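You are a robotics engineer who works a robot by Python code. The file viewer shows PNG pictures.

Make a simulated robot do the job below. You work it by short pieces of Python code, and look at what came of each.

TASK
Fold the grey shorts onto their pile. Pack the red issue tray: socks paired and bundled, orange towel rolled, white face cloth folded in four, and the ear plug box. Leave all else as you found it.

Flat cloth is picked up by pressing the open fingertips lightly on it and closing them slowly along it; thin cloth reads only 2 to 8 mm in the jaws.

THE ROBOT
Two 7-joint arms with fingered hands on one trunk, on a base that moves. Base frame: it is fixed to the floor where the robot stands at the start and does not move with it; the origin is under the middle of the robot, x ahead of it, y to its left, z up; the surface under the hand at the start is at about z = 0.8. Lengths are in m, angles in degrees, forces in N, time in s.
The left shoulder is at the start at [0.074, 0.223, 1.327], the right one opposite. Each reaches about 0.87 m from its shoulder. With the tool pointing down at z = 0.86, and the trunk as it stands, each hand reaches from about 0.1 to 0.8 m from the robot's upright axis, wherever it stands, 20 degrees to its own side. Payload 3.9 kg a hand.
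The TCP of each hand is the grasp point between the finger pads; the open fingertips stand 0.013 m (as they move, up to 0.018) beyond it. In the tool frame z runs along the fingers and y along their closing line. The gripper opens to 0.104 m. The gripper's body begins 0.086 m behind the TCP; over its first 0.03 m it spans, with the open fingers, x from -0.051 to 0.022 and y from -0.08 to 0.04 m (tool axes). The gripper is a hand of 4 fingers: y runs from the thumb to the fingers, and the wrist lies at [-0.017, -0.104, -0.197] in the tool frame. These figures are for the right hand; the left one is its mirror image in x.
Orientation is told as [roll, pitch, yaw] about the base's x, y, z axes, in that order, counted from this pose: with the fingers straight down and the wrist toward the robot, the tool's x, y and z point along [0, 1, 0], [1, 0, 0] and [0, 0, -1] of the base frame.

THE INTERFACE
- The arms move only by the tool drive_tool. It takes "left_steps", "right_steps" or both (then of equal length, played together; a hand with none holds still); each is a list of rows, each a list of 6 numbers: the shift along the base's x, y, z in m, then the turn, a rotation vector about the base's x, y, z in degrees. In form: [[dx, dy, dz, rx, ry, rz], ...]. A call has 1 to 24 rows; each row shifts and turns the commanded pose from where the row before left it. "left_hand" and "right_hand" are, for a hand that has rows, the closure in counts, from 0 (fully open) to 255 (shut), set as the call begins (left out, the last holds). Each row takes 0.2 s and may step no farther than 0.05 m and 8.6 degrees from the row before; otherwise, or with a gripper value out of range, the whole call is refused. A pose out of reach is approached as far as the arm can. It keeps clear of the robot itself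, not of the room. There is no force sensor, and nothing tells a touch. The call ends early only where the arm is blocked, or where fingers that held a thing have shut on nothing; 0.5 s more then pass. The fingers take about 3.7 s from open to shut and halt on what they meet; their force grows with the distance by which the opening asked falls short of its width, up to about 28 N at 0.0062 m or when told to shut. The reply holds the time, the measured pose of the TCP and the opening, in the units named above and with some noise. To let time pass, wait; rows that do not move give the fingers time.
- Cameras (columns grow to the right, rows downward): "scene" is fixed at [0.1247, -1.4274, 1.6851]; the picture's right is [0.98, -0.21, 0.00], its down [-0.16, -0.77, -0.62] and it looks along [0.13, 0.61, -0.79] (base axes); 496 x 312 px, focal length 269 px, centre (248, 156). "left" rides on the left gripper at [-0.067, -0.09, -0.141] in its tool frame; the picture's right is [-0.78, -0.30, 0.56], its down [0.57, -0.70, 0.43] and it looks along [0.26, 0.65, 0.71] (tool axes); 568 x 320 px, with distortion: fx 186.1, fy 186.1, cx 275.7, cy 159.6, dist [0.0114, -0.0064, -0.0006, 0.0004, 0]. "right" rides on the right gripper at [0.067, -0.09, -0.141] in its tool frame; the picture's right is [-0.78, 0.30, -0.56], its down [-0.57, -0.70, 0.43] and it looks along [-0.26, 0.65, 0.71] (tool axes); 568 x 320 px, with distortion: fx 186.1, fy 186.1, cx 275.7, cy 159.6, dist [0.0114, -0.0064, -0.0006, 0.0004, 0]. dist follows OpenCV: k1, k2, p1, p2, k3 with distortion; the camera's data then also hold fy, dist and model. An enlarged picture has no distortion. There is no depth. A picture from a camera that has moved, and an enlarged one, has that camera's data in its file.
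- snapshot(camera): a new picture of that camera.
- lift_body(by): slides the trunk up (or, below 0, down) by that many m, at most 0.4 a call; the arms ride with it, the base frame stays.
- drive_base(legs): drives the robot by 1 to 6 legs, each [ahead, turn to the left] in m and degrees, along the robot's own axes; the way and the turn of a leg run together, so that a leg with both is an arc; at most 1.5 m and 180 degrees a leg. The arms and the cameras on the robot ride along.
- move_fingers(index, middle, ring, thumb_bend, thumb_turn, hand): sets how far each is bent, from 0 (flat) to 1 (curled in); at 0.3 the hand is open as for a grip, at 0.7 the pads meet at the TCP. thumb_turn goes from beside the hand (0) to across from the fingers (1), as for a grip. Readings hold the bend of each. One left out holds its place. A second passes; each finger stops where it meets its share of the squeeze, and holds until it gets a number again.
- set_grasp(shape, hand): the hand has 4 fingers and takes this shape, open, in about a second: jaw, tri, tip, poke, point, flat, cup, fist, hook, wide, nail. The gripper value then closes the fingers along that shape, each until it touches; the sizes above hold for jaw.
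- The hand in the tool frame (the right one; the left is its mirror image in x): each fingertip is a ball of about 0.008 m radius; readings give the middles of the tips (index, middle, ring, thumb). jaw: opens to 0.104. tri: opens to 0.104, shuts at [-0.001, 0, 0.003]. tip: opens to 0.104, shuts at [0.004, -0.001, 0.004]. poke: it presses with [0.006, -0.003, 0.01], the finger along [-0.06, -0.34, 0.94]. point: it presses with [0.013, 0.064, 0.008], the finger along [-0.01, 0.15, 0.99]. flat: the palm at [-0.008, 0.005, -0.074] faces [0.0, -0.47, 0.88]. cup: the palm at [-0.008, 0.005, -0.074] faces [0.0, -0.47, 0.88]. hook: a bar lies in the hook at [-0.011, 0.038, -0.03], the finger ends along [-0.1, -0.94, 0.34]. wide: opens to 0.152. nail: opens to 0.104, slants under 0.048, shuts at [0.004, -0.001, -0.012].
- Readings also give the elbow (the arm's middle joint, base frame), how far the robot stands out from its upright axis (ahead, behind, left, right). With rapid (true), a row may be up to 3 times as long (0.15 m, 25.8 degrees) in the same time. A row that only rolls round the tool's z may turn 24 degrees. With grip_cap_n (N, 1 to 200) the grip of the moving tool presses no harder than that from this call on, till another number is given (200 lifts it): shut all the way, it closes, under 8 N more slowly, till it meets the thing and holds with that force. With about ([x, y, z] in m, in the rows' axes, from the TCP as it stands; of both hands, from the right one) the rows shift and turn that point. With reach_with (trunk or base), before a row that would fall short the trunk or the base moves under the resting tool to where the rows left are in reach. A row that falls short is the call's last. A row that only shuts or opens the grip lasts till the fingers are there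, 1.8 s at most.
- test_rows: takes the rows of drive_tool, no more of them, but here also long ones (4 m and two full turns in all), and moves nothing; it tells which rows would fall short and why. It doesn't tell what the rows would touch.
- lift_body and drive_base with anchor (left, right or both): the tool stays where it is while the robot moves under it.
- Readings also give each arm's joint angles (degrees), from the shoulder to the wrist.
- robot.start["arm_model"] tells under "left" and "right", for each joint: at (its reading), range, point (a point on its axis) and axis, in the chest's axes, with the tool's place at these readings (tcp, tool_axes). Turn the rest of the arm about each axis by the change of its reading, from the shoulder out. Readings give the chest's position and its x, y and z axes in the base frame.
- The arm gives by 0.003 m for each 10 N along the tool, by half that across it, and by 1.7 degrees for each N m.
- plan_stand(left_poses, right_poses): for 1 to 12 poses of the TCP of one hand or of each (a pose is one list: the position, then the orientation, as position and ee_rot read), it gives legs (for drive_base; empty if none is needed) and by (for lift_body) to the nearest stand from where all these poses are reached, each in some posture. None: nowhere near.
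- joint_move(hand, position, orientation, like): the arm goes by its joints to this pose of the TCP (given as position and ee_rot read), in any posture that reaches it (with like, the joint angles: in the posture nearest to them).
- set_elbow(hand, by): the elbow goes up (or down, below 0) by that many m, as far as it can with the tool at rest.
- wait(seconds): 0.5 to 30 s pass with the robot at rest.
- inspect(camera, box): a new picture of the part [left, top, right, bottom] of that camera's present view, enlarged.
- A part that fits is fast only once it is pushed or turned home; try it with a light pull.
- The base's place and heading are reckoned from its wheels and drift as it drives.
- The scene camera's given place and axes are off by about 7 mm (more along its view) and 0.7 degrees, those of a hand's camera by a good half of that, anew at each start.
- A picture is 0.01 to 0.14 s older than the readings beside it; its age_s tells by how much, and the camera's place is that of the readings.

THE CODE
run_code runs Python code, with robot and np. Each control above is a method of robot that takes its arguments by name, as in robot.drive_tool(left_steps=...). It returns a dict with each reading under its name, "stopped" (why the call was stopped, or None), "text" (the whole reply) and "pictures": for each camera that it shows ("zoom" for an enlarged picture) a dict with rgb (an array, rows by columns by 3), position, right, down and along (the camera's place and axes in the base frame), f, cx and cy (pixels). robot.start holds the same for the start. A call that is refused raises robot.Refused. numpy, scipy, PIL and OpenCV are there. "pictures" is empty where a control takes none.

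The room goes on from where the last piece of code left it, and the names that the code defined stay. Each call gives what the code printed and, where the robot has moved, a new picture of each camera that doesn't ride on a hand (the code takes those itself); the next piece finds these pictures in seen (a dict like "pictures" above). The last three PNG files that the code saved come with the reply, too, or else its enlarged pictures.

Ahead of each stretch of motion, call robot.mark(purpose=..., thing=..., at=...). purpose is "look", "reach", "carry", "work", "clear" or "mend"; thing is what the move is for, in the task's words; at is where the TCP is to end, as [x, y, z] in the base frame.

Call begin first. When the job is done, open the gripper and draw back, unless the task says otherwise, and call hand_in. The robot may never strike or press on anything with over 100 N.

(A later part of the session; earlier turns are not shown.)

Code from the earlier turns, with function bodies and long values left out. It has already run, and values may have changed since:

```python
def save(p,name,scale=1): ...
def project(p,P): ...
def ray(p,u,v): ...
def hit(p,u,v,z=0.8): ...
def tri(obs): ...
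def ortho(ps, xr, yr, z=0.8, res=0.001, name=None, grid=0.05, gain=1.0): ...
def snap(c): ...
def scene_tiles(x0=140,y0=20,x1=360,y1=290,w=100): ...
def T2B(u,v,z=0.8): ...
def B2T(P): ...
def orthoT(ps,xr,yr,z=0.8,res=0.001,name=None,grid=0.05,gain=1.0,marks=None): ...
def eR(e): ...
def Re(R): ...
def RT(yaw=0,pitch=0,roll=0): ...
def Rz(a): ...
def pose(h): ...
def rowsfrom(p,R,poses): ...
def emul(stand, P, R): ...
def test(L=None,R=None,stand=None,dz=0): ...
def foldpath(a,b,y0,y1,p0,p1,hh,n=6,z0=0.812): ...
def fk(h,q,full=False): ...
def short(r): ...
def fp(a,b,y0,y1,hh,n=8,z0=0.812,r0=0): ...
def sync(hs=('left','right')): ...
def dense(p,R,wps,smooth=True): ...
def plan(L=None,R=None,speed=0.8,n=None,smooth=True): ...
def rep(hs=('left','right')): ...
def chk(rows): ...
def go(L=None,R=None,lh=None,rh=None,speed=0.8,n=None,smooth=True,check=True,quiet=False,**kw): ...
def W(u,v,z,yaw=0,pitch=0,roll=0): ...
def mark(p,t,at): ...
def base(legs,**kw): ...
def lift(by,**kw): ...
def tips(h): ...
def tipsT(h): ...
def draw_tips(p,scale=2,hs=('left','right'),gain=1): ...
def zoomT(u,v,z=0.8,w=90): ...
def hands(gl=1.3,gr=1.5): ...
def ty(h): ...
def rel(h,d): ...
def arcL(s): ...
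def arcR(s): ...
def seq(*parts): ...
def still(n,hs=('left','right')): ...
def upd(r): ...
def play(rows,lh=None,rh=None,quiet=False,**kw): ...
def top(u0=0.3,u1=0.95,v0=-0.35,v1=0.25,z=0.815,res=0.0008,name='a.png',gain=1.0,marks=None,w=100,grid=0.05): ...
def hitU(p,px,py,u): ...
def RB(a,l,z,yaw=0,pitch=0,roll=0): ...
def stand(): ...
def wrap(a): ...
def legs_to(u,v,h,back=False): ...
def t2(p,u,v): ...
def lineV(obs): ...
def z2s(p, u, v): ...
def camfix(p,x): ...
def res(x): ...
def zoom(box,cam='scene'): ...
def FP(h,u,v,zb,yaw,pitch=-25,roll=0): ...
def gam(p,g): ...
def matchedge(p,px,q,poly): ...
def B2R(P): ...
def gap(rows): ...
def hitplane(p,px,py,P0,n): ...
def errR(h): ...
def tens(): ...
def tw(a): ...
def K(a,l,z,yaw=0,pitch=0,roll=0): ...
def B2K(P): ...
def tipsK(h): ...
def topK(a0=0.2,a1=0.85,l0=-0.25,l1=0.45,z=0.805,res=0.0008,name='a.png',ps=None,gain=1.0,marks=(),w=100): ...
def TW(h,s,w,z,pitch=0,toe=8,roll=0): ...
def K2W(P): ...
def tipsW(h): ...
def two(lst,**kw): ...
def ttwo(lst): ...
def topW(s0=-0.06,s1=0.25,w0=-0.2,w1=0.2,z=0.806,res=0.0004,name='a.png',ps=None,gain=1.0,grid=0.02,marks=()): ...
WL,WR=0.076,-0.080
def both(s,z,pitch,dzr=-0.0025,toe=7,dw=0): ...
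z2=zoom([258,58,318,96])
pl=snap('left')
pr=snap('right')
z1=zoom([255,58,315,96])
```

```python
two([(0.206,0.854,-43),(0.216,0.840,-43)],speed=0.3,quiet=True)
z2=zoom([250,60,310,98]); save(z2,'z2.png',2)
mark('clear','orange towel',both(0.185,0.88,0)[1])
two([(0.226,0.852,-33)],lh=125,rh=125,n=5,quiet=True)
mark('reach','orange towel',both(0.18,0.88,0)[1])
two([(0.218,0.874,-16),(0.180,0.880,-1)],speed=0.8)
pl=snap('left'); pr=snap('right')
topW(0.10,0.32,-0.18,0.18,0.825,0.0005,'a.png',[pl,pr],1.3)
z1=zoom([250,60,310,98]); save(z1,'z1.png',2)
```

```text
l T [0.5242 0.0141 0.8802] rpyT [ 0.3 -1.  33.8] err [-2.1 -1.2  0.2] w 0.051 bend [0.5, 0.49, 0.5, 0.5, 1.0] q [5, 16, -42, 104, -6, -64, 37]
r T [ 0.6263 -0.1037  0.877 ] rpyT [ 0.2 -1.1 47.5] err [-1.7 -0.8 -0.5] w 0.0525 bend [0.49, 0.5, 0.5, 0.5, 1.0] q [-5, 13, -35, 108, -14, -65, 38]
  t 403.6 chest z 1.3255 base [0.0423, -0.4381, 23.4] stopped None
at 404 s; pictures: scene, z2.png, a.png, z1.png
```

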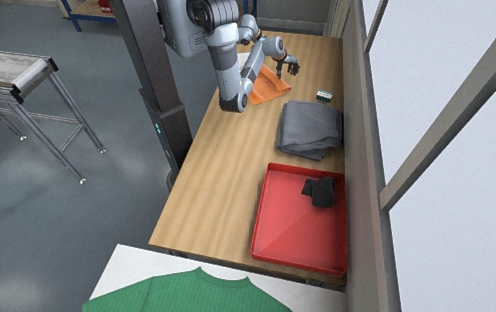

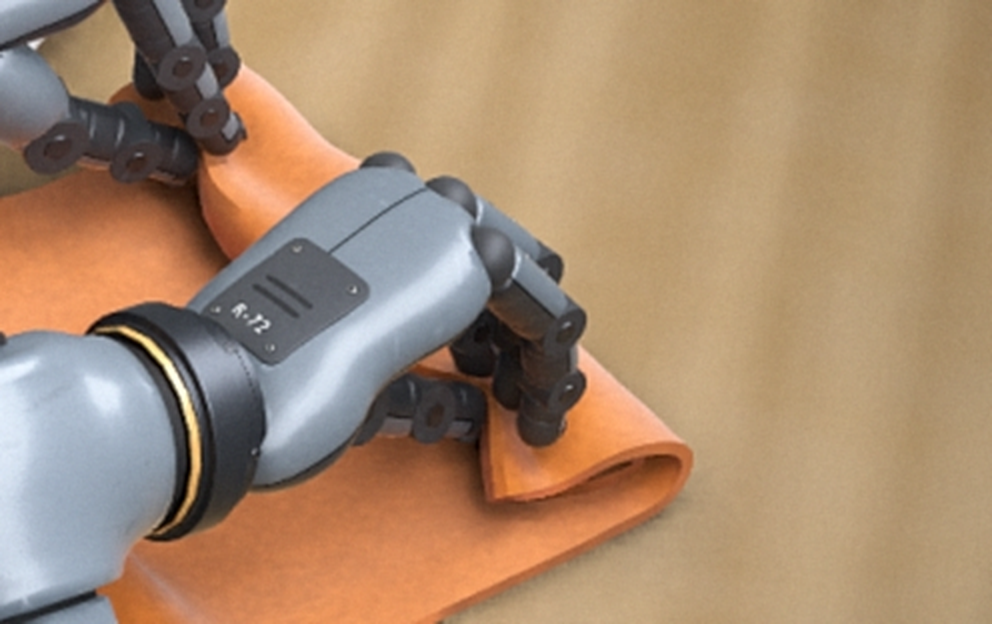

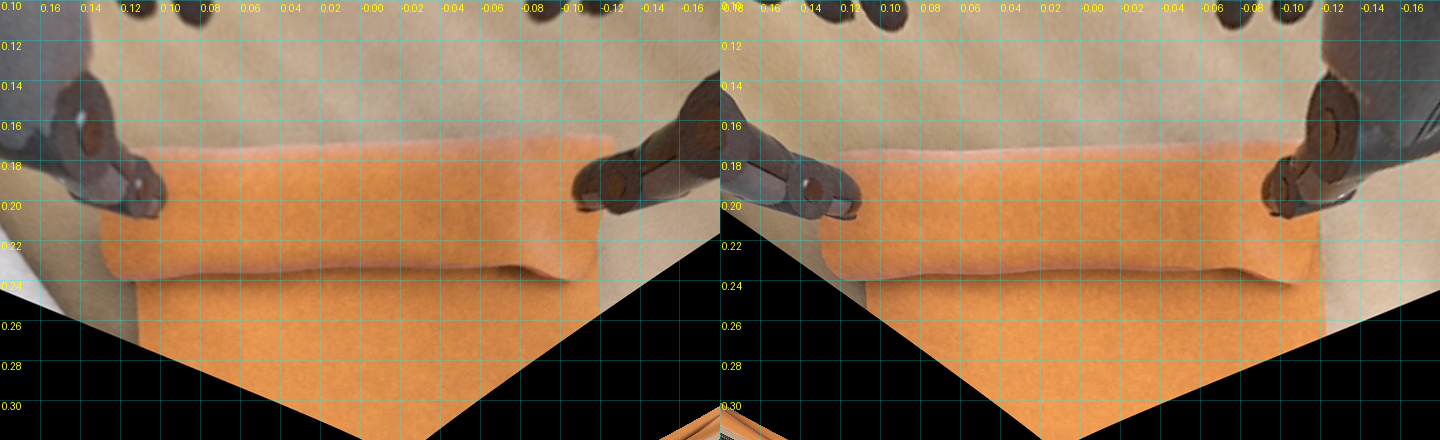

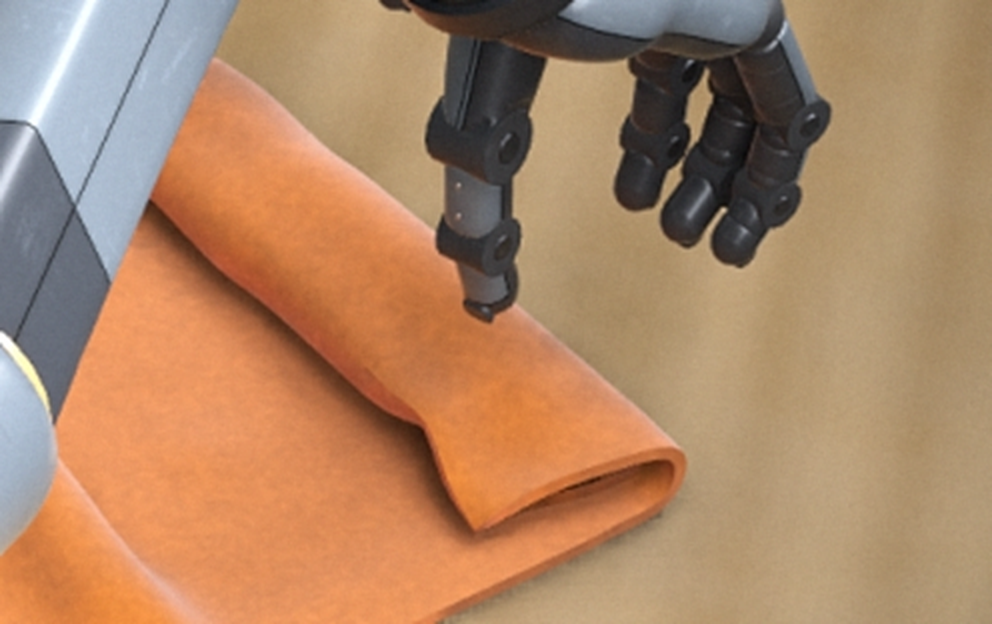

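```python
z1=zoom([205,40,305,110]); save(z1,'z1.png',2)
save(pl,'l.png',2); save(pr,'r.png',2)
```

```text
at 404 s; pictures: z1.png, l.png, r.png
```

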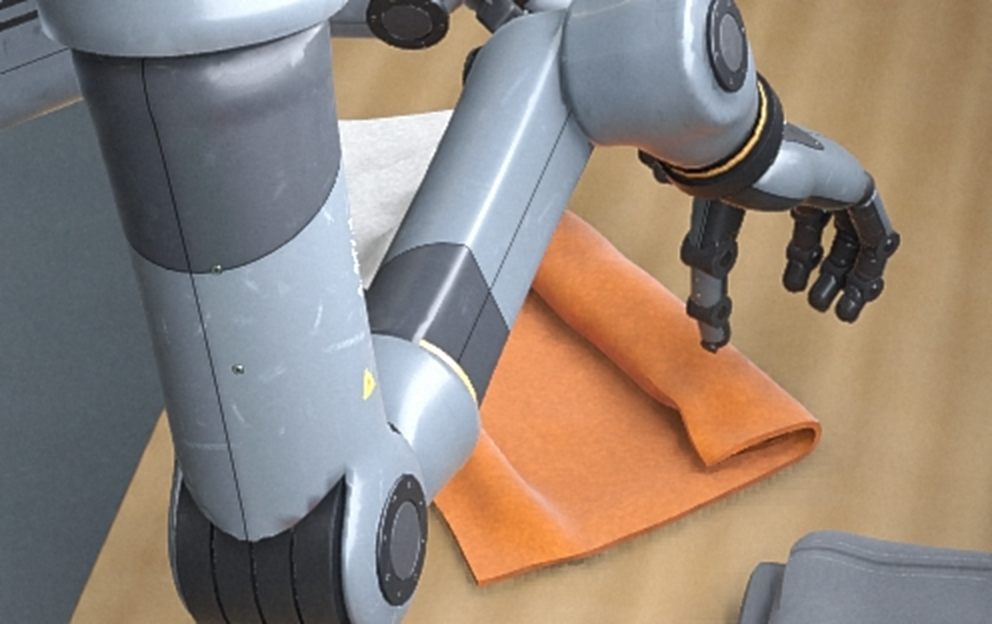

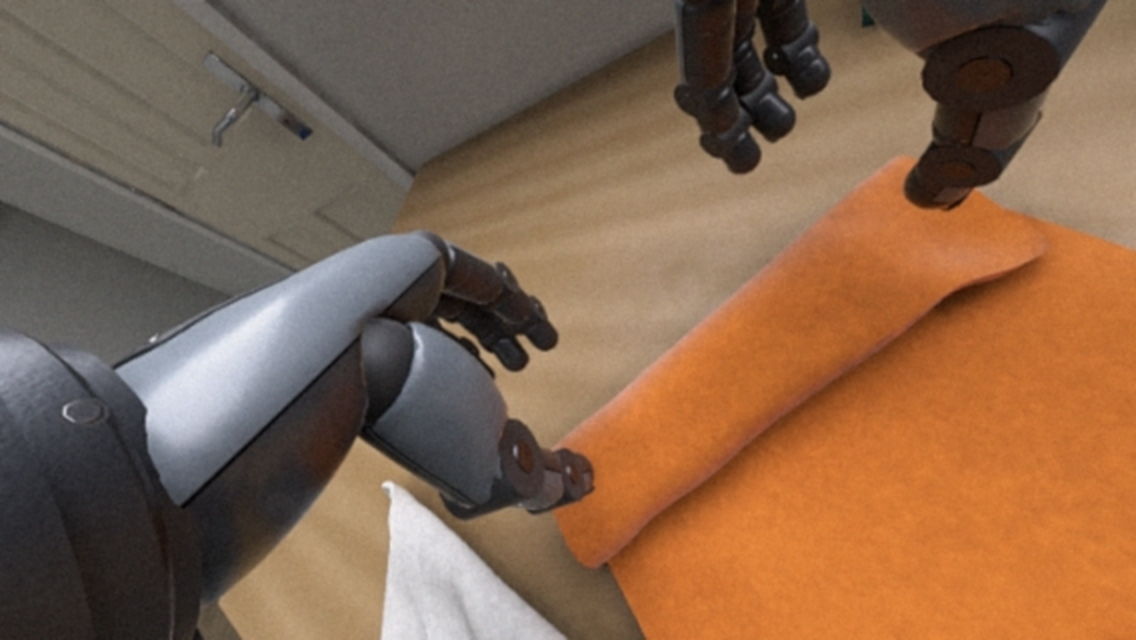

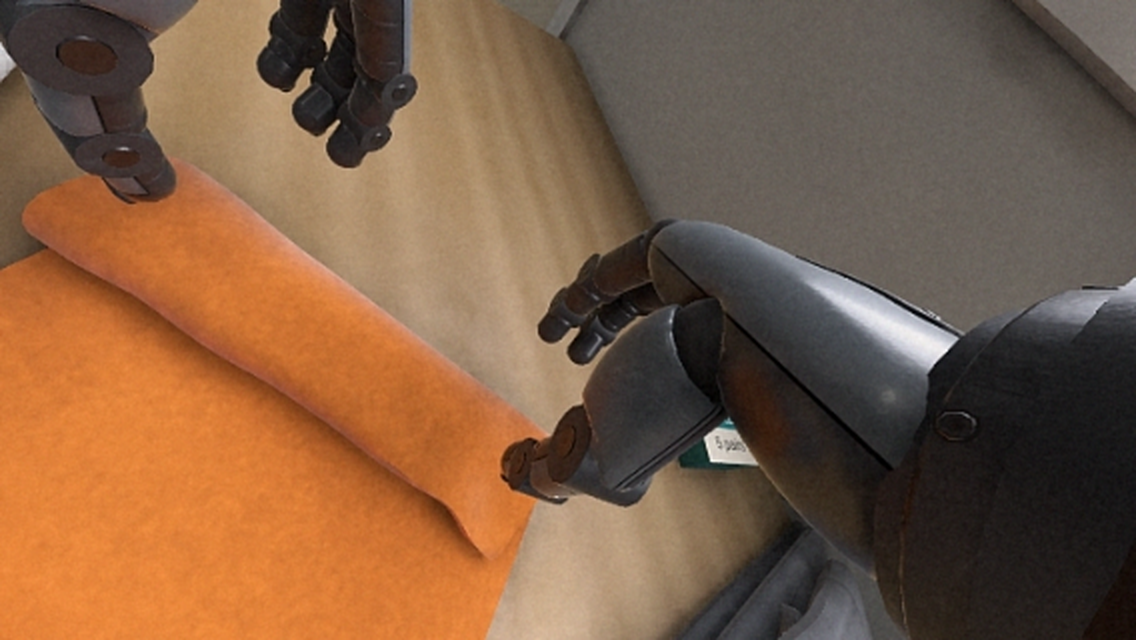

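```python
def both(s,z,pitch,dw=0,dzr=-0.0025,toe=7):
    return TW('left',s,WL+dw,z,pitch,toe),TW('right',s-0.003,WR+dw,z+dzr,pitch,toe)
mark('reach','orange towel',both(0.177,0.823,4)[1])
two([(0.177,0.855,3,0.003),(0.177,0.823,4,0.003)],lh=150,rh=150,speed=0.45,quiet=True)
print(tipsW('left'));print(tipsW('right'))
mark('work','orange towel',both(0.285,0.846,-43)[1])
two([(0.193,0.823,4,0.003)],lh=255,rh=255,n=7,grip_cap_n=9)
z2=zoom([250,60,310,98]); save(z2,'z2.png',2)
two([(0.198,0.847,-10,0.001),(0.222,0.866,-29,-0.004),(0.256,0.868,-41,-0.010)],speed=0.5)
pl=snap('left'); pr=snap('right'); hands()
z1=zoom([245,60,305,98]); save(z1,'z1.png',2)
```

```text
[[0.152  0.0668 0.8188]
 [0.1498 0.0866 0.818 ]
 [0.1462 0.1074 0.8229]
 [0.2081 0.0821 0.8229]]
[[ 0.1488 -0.063   0.8153]
 [ 0.145  -0.0836  0.8163]
 [ 0.1415 -0.1039  0.8184]
 [ 0.2041 -0.079   0.8202]]
l T [0.5144 0.0081 0.8256] rpyT [ 0.   3.9 33.7] err [-0.  -1.   2.6] w 0.0105 bend [0.67, 0.67, 0.71, 0.61, 1.0] q [5, 15, -43, 96, -5, -61, 36]
r T [ 0.6176 -0.1056  0.8223] rpyT [ 0.5  3.8 47.7] err [-0.9  1.5  1.8] w 0.0092 bend [0.69, 0.67, 0.71, 0.61, 1.0] q [-4, 11, -35, 99, -12, -62, 38]
  t 406.6 chest z 1.3255 base [0.0423, -0.4381, 23.4] stopped None
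l T [ 0.472  -0.0443  0.8686] rpyT [  0.4 -40.7  33.6] err [-3.2 -2.5  0.6] w 0.0 bend [0.69, 0.69, 0.72, 0.67, 1.0] q [-20, 24, -41, 97, -106, -27, 120]
r T [ 0.5766 -0.1594  0.866 ] rpyT [  0.2 -41.2  47.4] err [-2.6 -1.3  0.5] w 0.0044 bend [0.7, 0.7, 0.72, 0.64, 1.0] q [-27, 24, -36, 98, -106, -34, 122]
  t 410.5 chest z 1.3253 base [0.0423, -0.4382, 23.4] stopped None
at 411 s; pictures: scene, z2.png, h.png, z1.png
```

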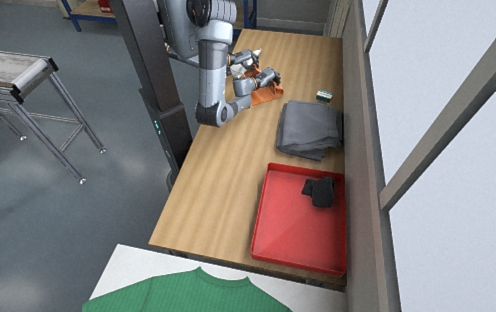

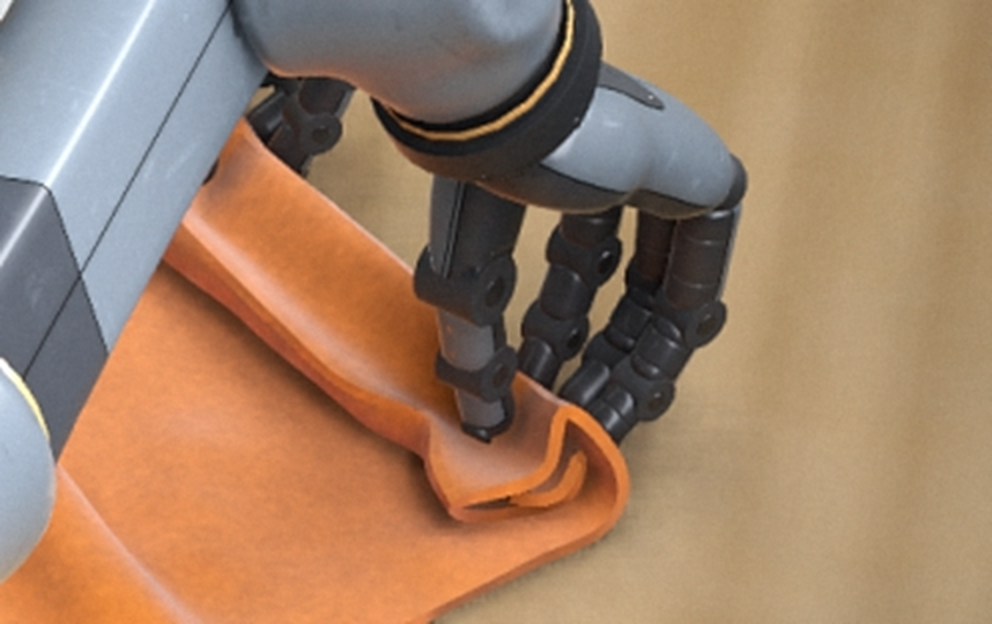

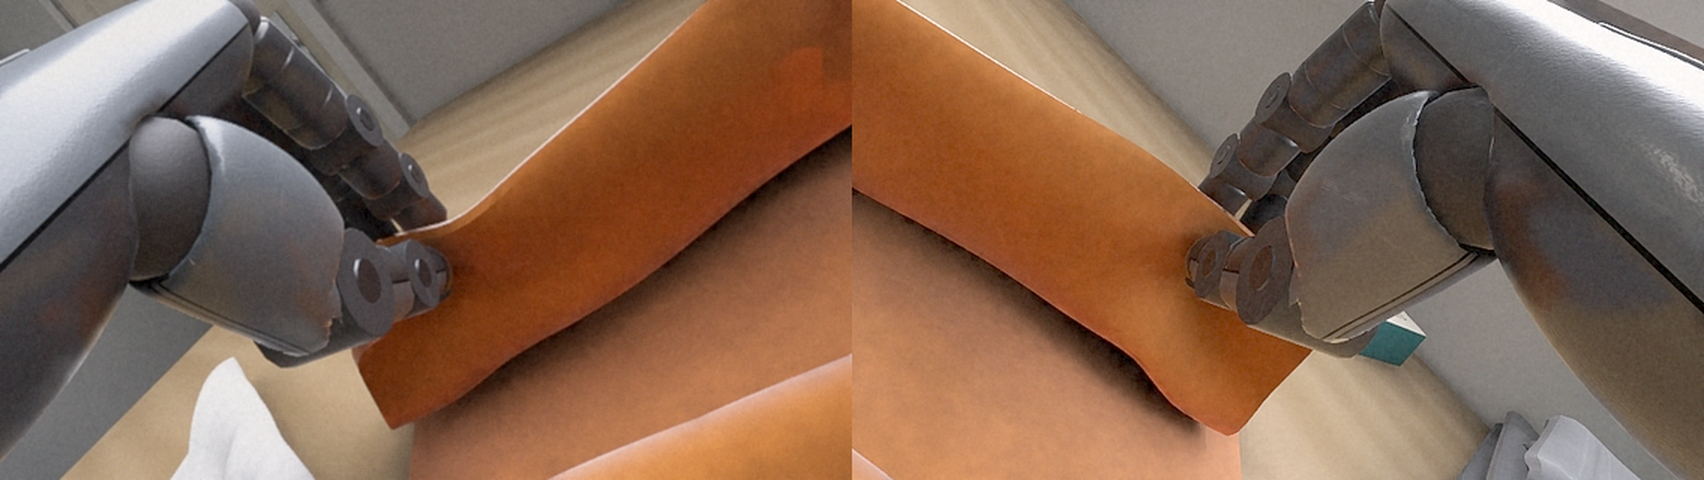

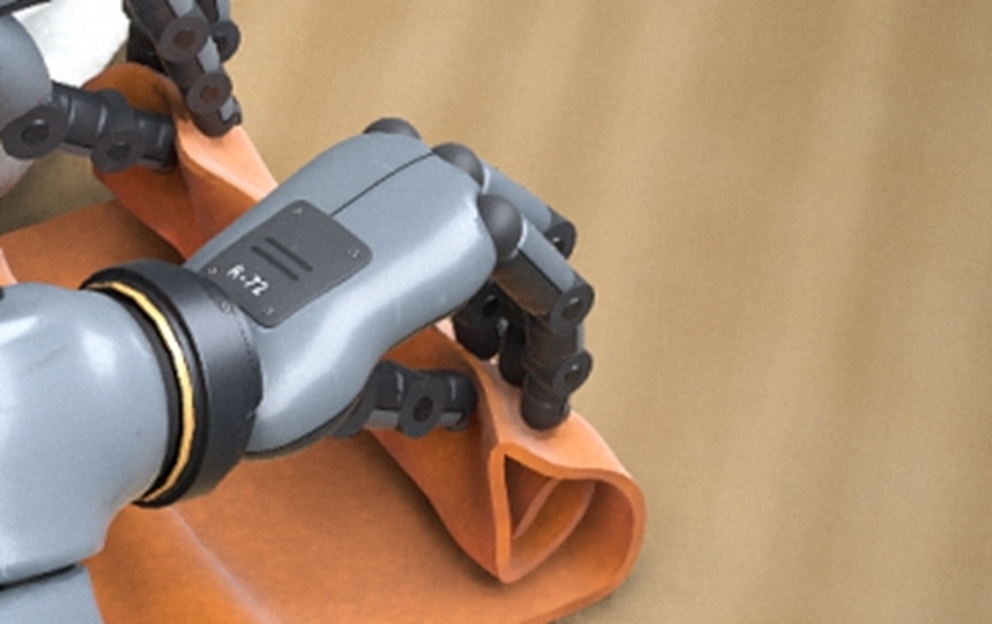

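```python
two([(0.280,0.860,-43,-0.013),(0.293,0.843,-43,-0.015)],speed=0.3,quiet=True)
z2=zoom([240,62,300,100]); save(z2,'z2.png',2)
mark('clear','orange towel',both(0.26,0.885,0)[1])
two([(0.303,0.856,-33,-0.015)],lh=125,rh=125,n=5,quiet=True)
mark('reach','orange towel',both(0.255,0.885,0)[1])
two([(0.295,0.880,-16,-0.012),(0.255,0.885,-2,-0.008)],speed=0.8)
pl=snap('left'); pr=snap('right')
topW(0.18,0.42,-0.18,0.2,0.825,0.0005,'a.png',[pl,pr],1.3)
z1=zoom([240,62,300,100]); save(z1,'z1.png',2)
```

```text
l T [ 0.4723 -0.041   0.8851] rpyT [ 0.1 -1.9 33.7] err [-2.3 -1.4  0.1] w 0.0521 bend [0.5, 0.5, 0.5, 0.51, 1.0] q [-12, 13, -43, 115, -17, -64, 32]
r T [ 0.5771 -0.1564  0.882 ] rpyT [ 0.3 -2.3 47.6] err [-1.5 -0.4 -0.5] w 0.051 bend [0.5, 0.5, 0.49, 0.5, 1.0] q [-20, 12, -37, 118, -23, -62, 37]
  t 415.6 chest z 1.3258 base [0.0423, -0.4381, 23.4] stopped None
at 416 s; pictures: scene, z2.png, a.png, z1.png
```

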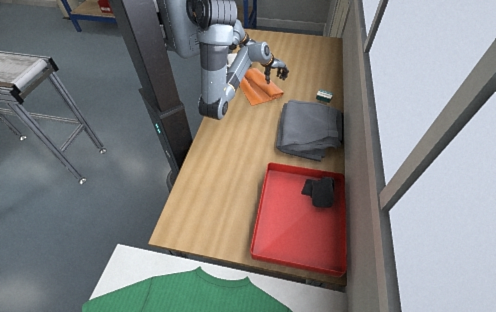

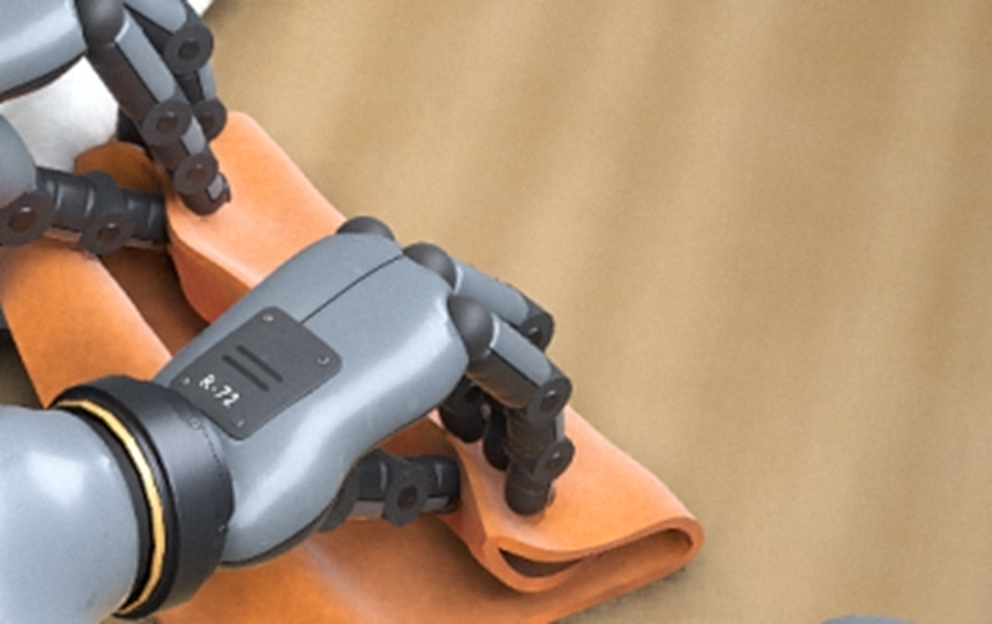

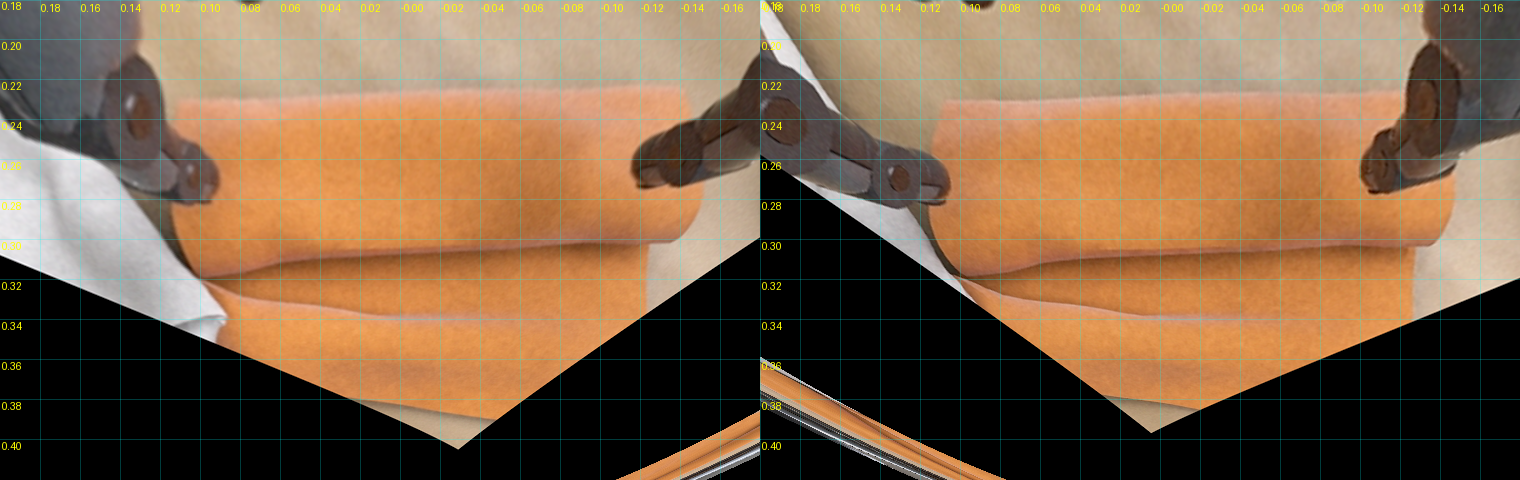

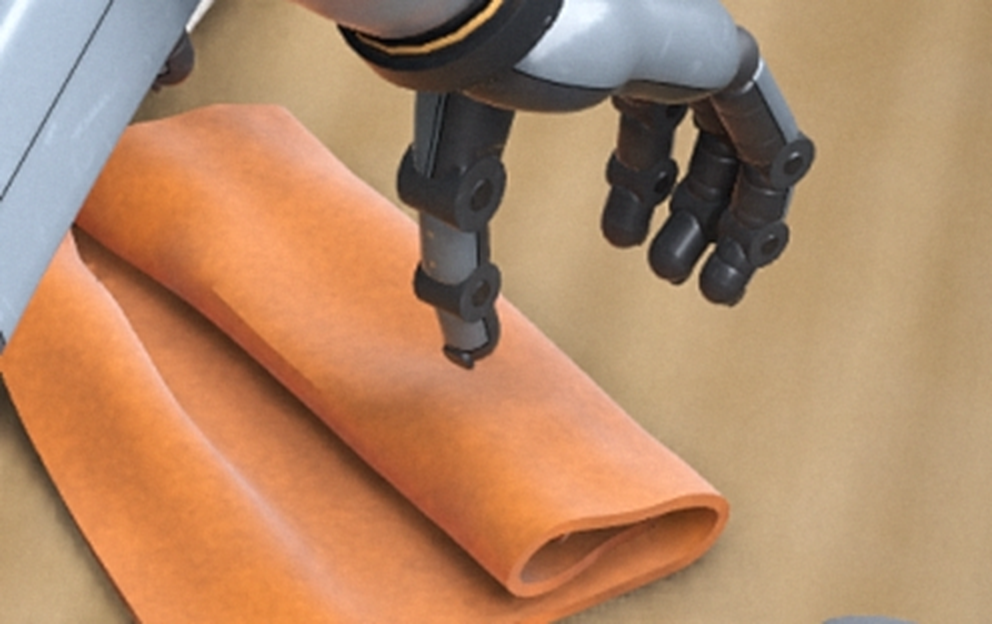

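```python
D=-0.012
def both(s,z,pitch,dw=0,dzr=-0.0025,toe=7):
    return TW('left',s,WL+dw,z,pitch,toe),TW('right',s-0.005,WR+dw,z+dzr,pitch,toe)
arc=[(0.255,0.850,-10,D),(0.282,0.873,-27,D),(0.320,0.877,-37,D),(0.348,0.867,-38,D),(0.362,0.853,-38,D)]
print('test',ttwo([(0.234,0.824,4,D)]+arc))
mark('reach','orange towel',both(0.234,0.824,4,D)[1])
two([(0.234,0.860,2,D),(0.234,0.824,4,D)],lh=148,rh=148,speed=0.45,quiet=True)
print(tipsW('left'));print(tipsW('right'))
mark('work','orange towel',both(*arc[-1])[1])
two([(0.250,0.824,4,D)],lh=255,rh=255,n=7,grip_cap_n=9)
z2=zoom([240,62,300,100]); save(z2,'z2.png',2)
two(arc[:3],speed=0.5)
pl=snap('left'); pr=snap('right'); hands()
z1=zoom([235,62,295,100]); save(z1,'z1.png',2)
```

```text
test 
[[0.2079 0.0528 0.8183]
 [0.2048 0.0717 0.8187]
 [0.2023 0.0932 0.8232]
 [0.2629 0.0682 0.8244]]
[[ 0.2019 -0.0788  0.8174]
 [ 0.1987 -0.0987  0.8168]
 [ 0.1963 -0.1191  0.8198]
 [ 0.2623 -0.0947  0.8216]]
l T [ 0.4812 -0.0401  0.8266] rpyT [ 0.1  3.8 33.6] err [ 0.2 -0.7  2.6] w 0.0 bend [0.67, 0.7, 0.71, 0.69, 1.0] q [-6, 14, -44, 104, -13, -62, 36]
r T [ 0.5862 -0.1541  0.8244] rpyT [ 0.1  3.7 47.7] err [-0.4  0.3  2.9] w 0.0011 bend [0.7, 0.71, 0.71, 0.65, 1.0] q [-14, 13, -36, 108, -17, -61, 38]
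  t 418.8 chest z 1.3256 base [0.0423, -0.4381, 23.4] stopped None
l T [ 0.4253 -0.0874  0.8779] rpyT [  0.2 -36.7  33.6] err [-2.7 -2.4  0.9] w 0.0 bend [0.69, 0.69, 0.72, 0.7, 1.0] q [-32, 26, -40, 106, -106, -25, 114]
r T [ 0.5312 -0.2017  0.8746] rpyT [  0.3 -36.9  47.4] err [-2.3 -1.7  0.1] w 0.0 bend [0.68, 0.7, 0.72, 0.66, 1.0] q [-38, 25, -36, 107, -108, -32, 118]
  t 422.5 chest z 1.3259 base [0.0423, -0.4382, 23.4] stopped None
at 423 s; pictures: scene, z2.png, h.png, z1.png
```

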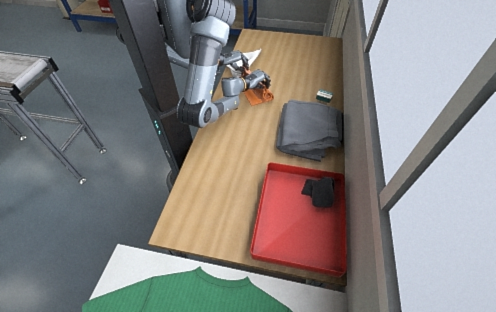

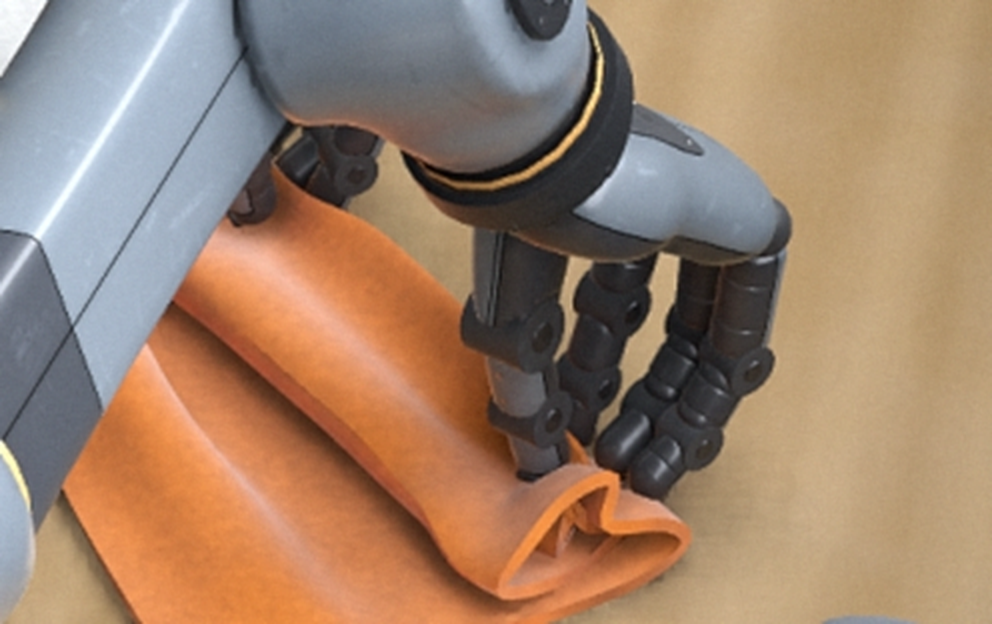

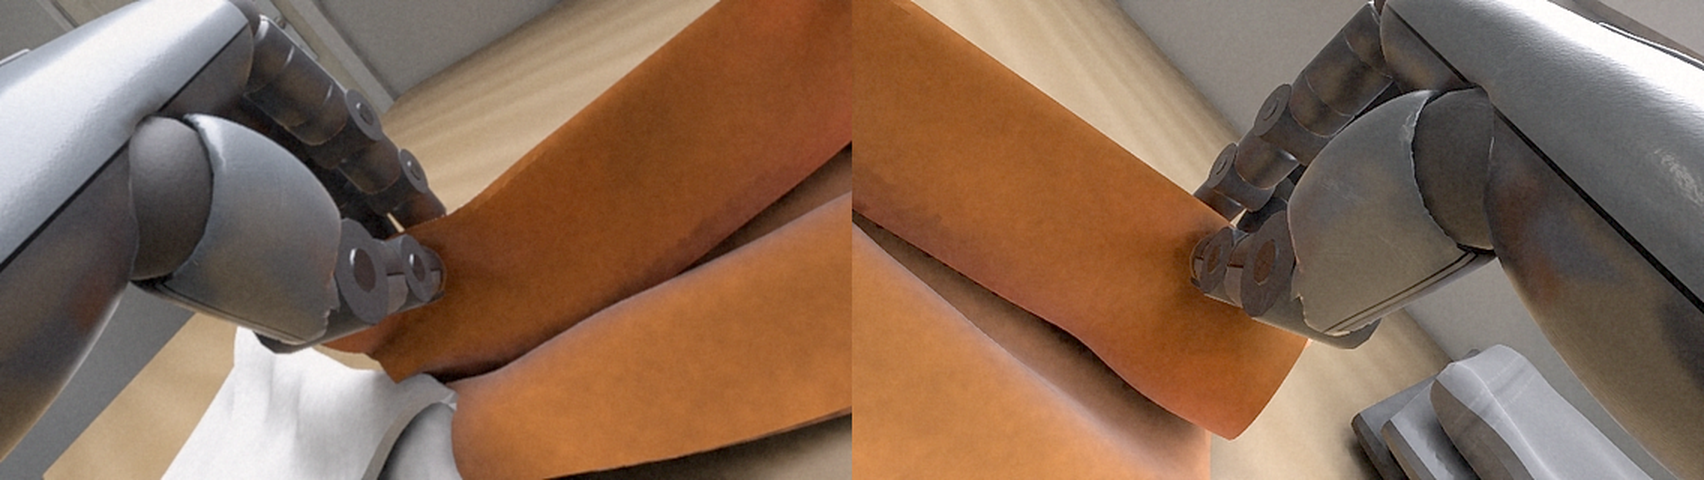

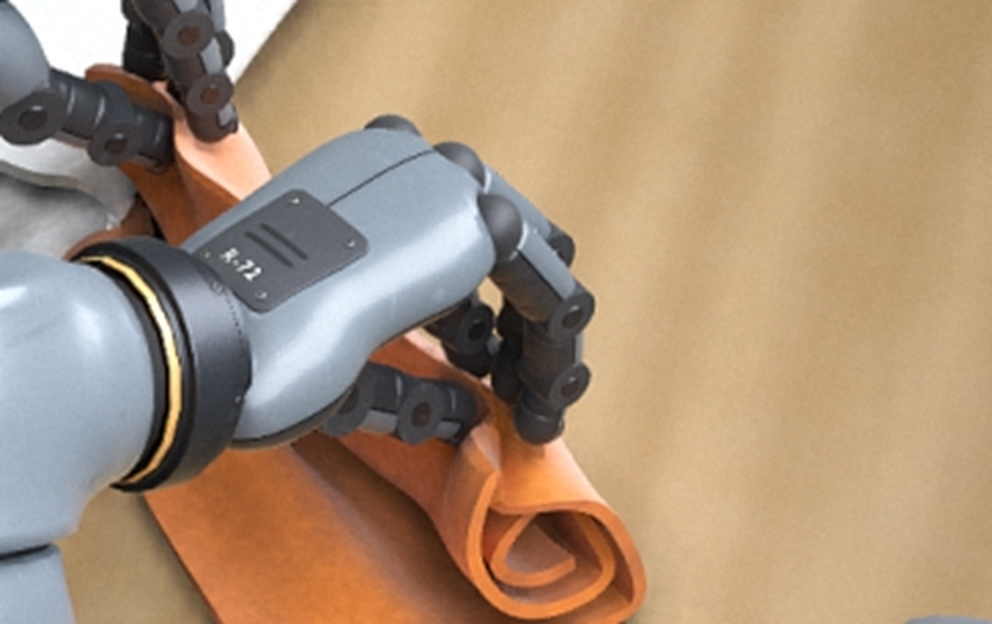

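```python
two([(0.350,0.870,-38,D),(0.366,0.853,-38,D)],speed=0.3)
pl=snap('left'); pr=snap('right'); save(pl,'l.png',2); save(pr,'r.png',2)
z1=zoom([228,66,288,104]); save(z1,'z1.png',2)
```

```text
l T [ 0.3902 -0.1174  0.8539] rpyT [  0.2 -37.8  33.6] err [-2.9 -2.4  0.9] w 0.0 bend [0.69, 0.69, 0.72, 0.7, 1.0] q [-33, 32, -45, 103, -114, -34, 126]
r T [ 0.4956 -0.2315  0.8505] rpyT [  0.3 -37.9  47.5] err [-3.  -1.5  0. ] w 0.0 bend [0.68, 0.7, 0.72, 0.66, 1.0] q [-39, 29, -42, 103, -114, -40, 127]
  t 423.8 chest z 1.3256 base [0.0423, -0.4382, 23.4] stopped None
at 424 s; pictures: scene, l.png, r.png, z1.png
```

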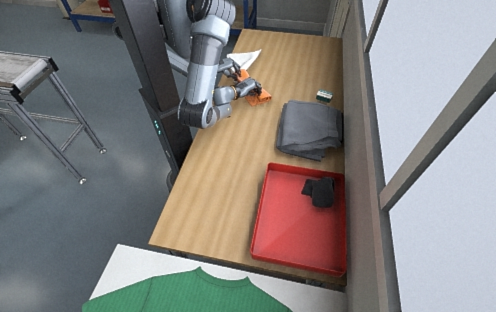

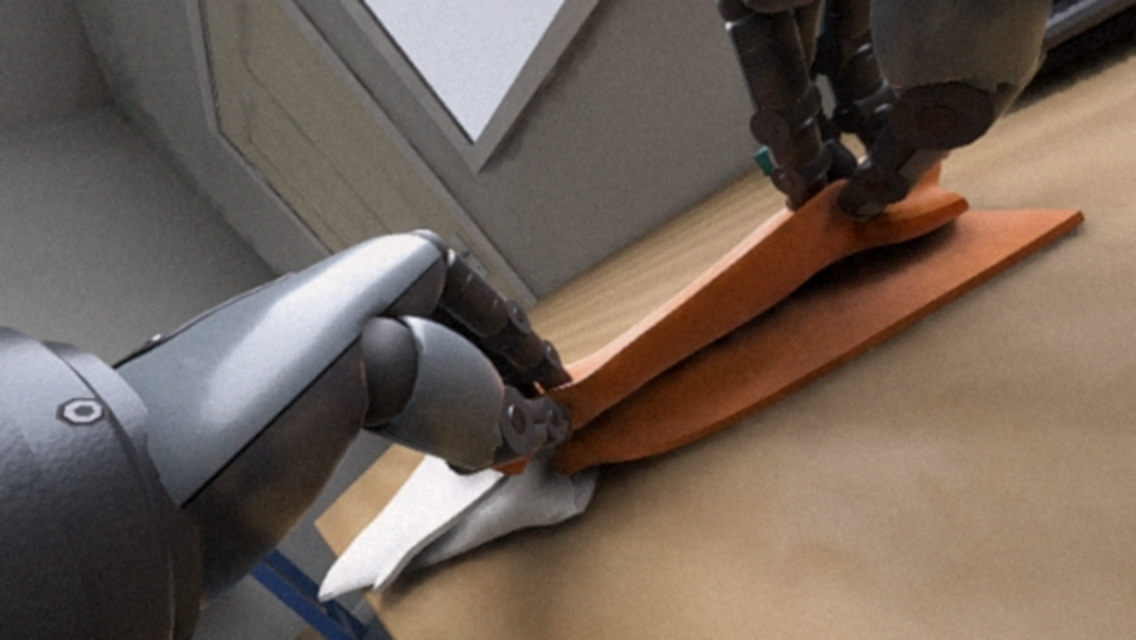

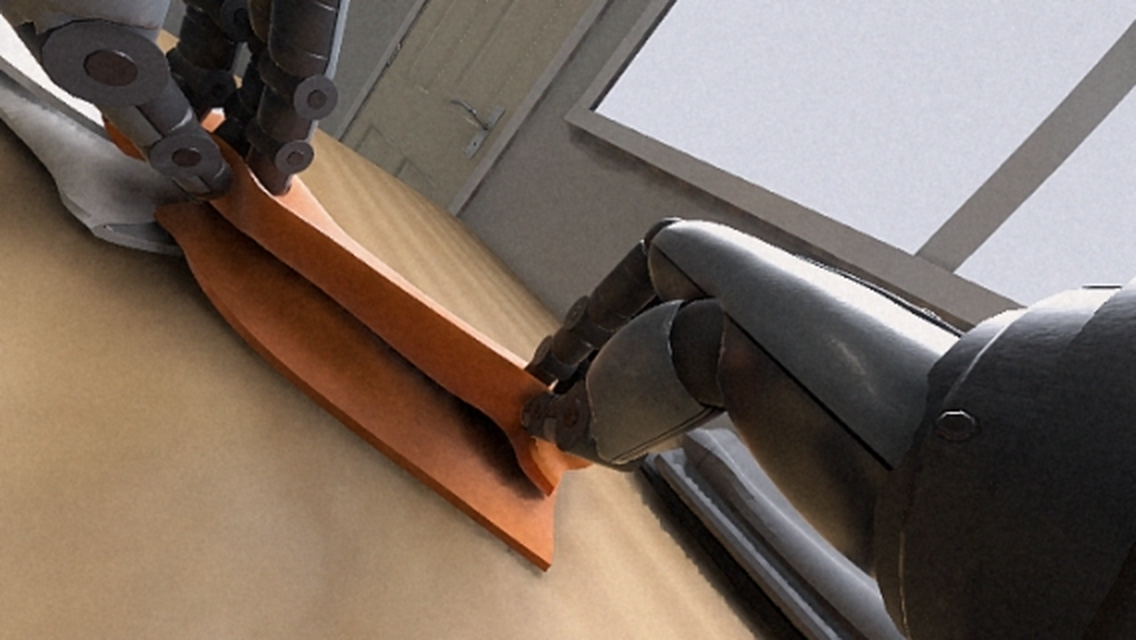

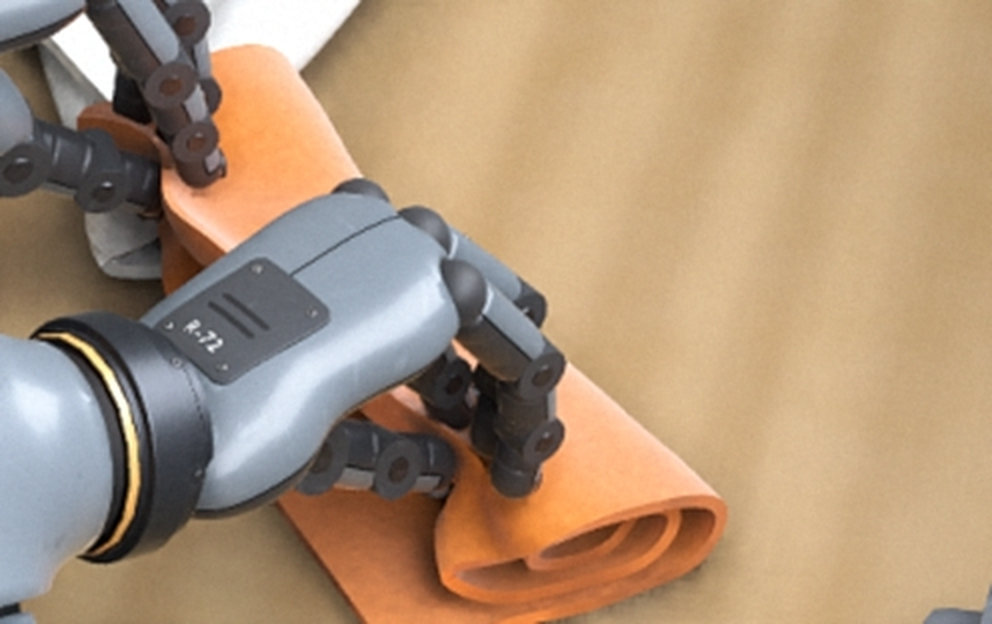

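```python
go(L=[TW('left',0.372,WL+D,0.851,-38,7)],R=[TW('right',0.378,WR+D,0.843,-38,7)],speed=0.3,quiet=True)
La=TW('left',0.381,WL+D,0.866,-31,7); Ra=TW('right',0.388,WR+D,0.856,-31,7)
mark('clear','orange towel',Ra)
go(L=[La],R=[Ra],lh=125,rh=125,n=5,quiet=True)
Ls=[TW('left',0.378,WL+D+0.01,0.90,-24,7),K(0.40,0.27,0.95,-25,-10)]
Rs=[TW('right',0.384,WR+D,0.895,-24,7),K(0.42,-0.02,0.95,20,-10)]
print(short(test(L=Ls,R=Rs)))
mark('reach','white face cloth',Ls[-1])
go(L=Ls,R=Rs,speed=0.8)
pl=snap('left'); pr=snap('right'); save(pl,'l.png',2); save(pr,'r.png',2)
z1=zoom([205,35,305,115]); save(z1,'z1.png',2)
```

```text
l T [0.2871 0.0885 0.9501] rpyT [ 0.2 -9.8 21.5] err [-3.1 -2.4  0.1] w 0.0529 bend [0.49, 0.49, 0.5, 0.5, 1.0] q [-33, 78, -18, 133, 9, -21, 47]
r T [ 0.513  -0.0947  0.9495] rpyT [ -0.  -10.4  66.7] err [-2.  -1.2 -0.5] w 0.0521 bend [0.5, 0.49, 0.5, 0.5, 1.0] q [-12, 16, -48, 125, -20, -62, 29]
  t 430.0 chest z 1.3258 base [0.0423, -0.4382, 23.4] stopped None
at 430 s; pictures: scene, l.png, r.png, z1.png
```

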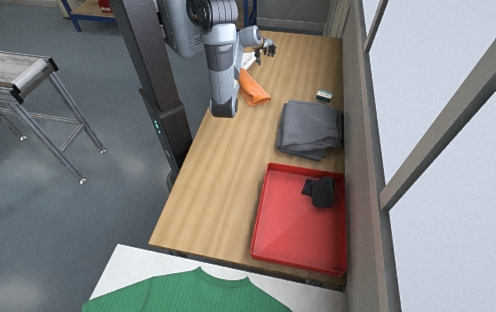

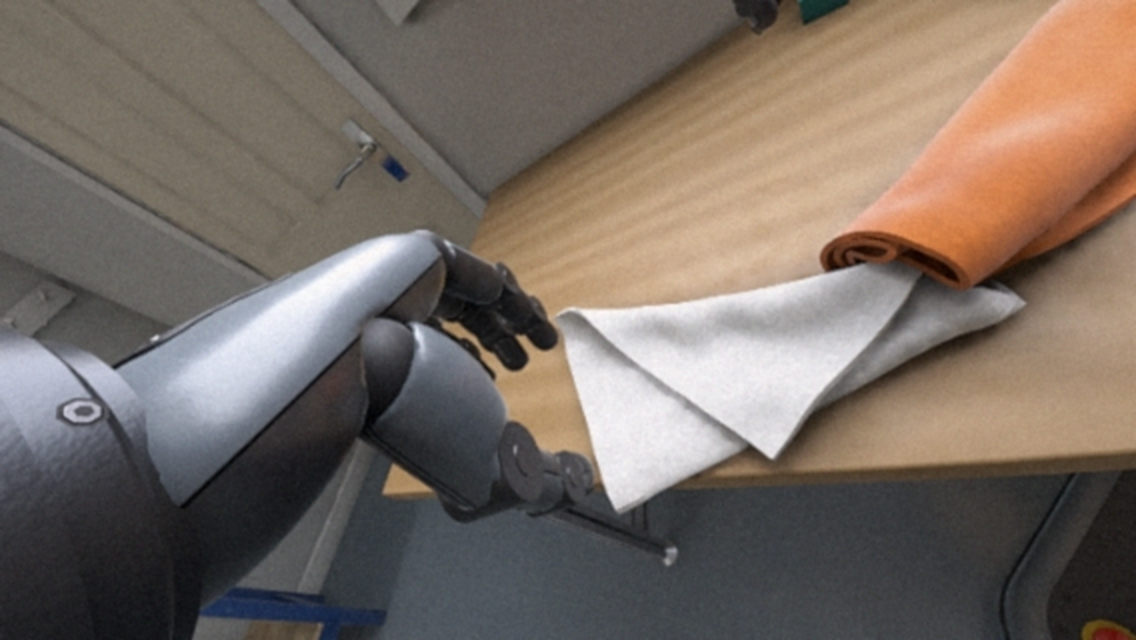

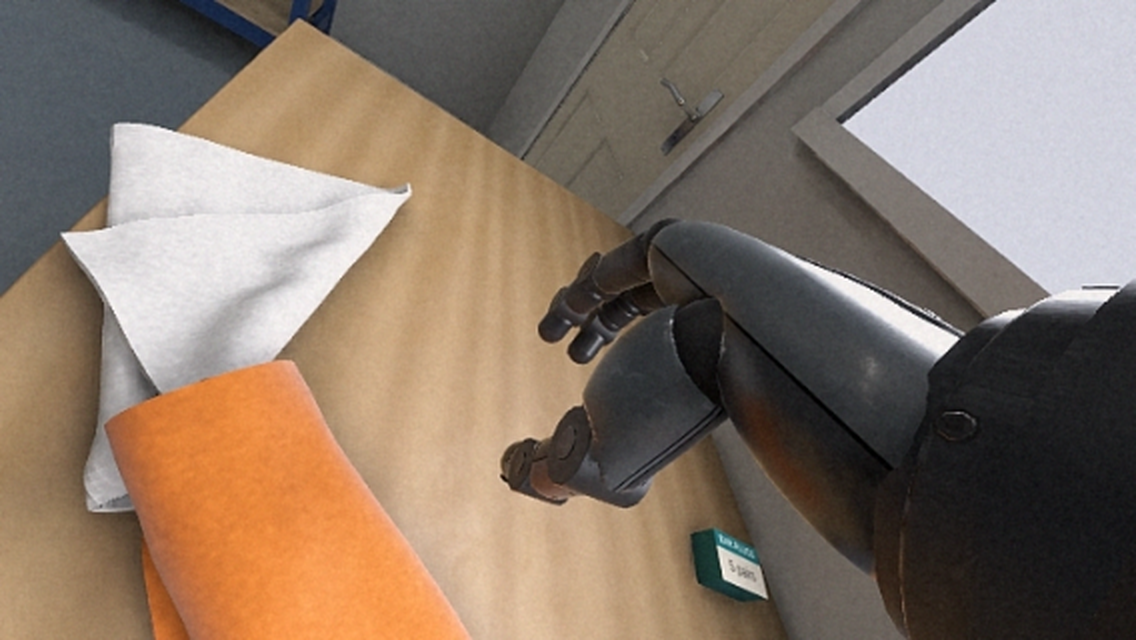

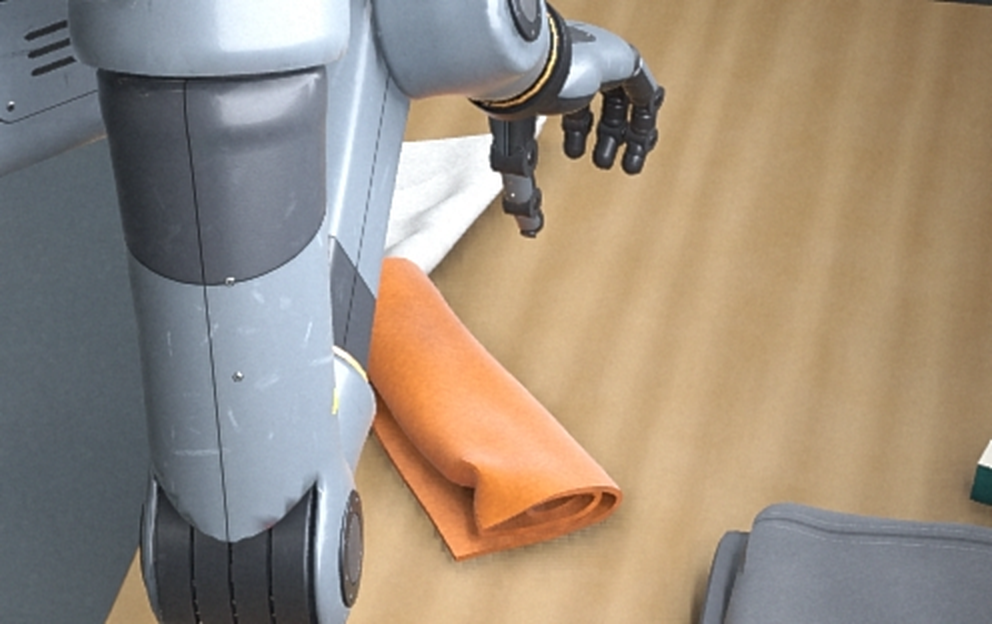

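```python
orthoT([pl],(0.22,0.72),(-0.35,0.30),z=0.812,res=0.0007,name='a.png',gain=1.1)
orthoT([pr],(0.22,0.72),(-0.35,0.30),z=0.812,res=0.0007,name='b.png',gain=1.1)
def tT(a,b):
    P=tri([t2(pl,*a),t2(pr,*b)])
    return P
for nm,a,b in [('B',(557,318),(411,190)),('C',(774,459),(61,235)),('A',(619,512),(113,125)),('kink',(1026,305),(88,510)),('rollfar',(822,262),(290,362)),('rollnear',(965,288),(106,425))]:
    r=tT(a,b); 
    P=r[0] if isinstance(r,tuple) else r
    print(nm,np.round(B2T(P),3), r[1] if isinstance(r,tuple) else '')
z1=zoom([380,90,540,190],'left'); save(z1,'z1.png',2)
```

```text
B [0.468 0.202 0.82 ] [0.0005989209640120233, 0.0005989209640121233]
C [0.292 0.023 0.816] [0.00020851616846908236, 0.00020851616846907613]
A [0.268 0.132 0.809] [9.517393986303061e-05, 9.517393986306168e-05]
kink [ 0.359 -0.114  0.809] [0.0008730730930249204, 0.0008730730930249646]
rollfar [ 0.412 -0.039  0.834] [0.00039622103189416866, 0.0003962210318941319]
rollnear [ 0.357 -0.088  0.843] [0.0010789194045639878, 0.0010789194045640123]
at 430 s; pictures: a.png, b.png, z1.png
```

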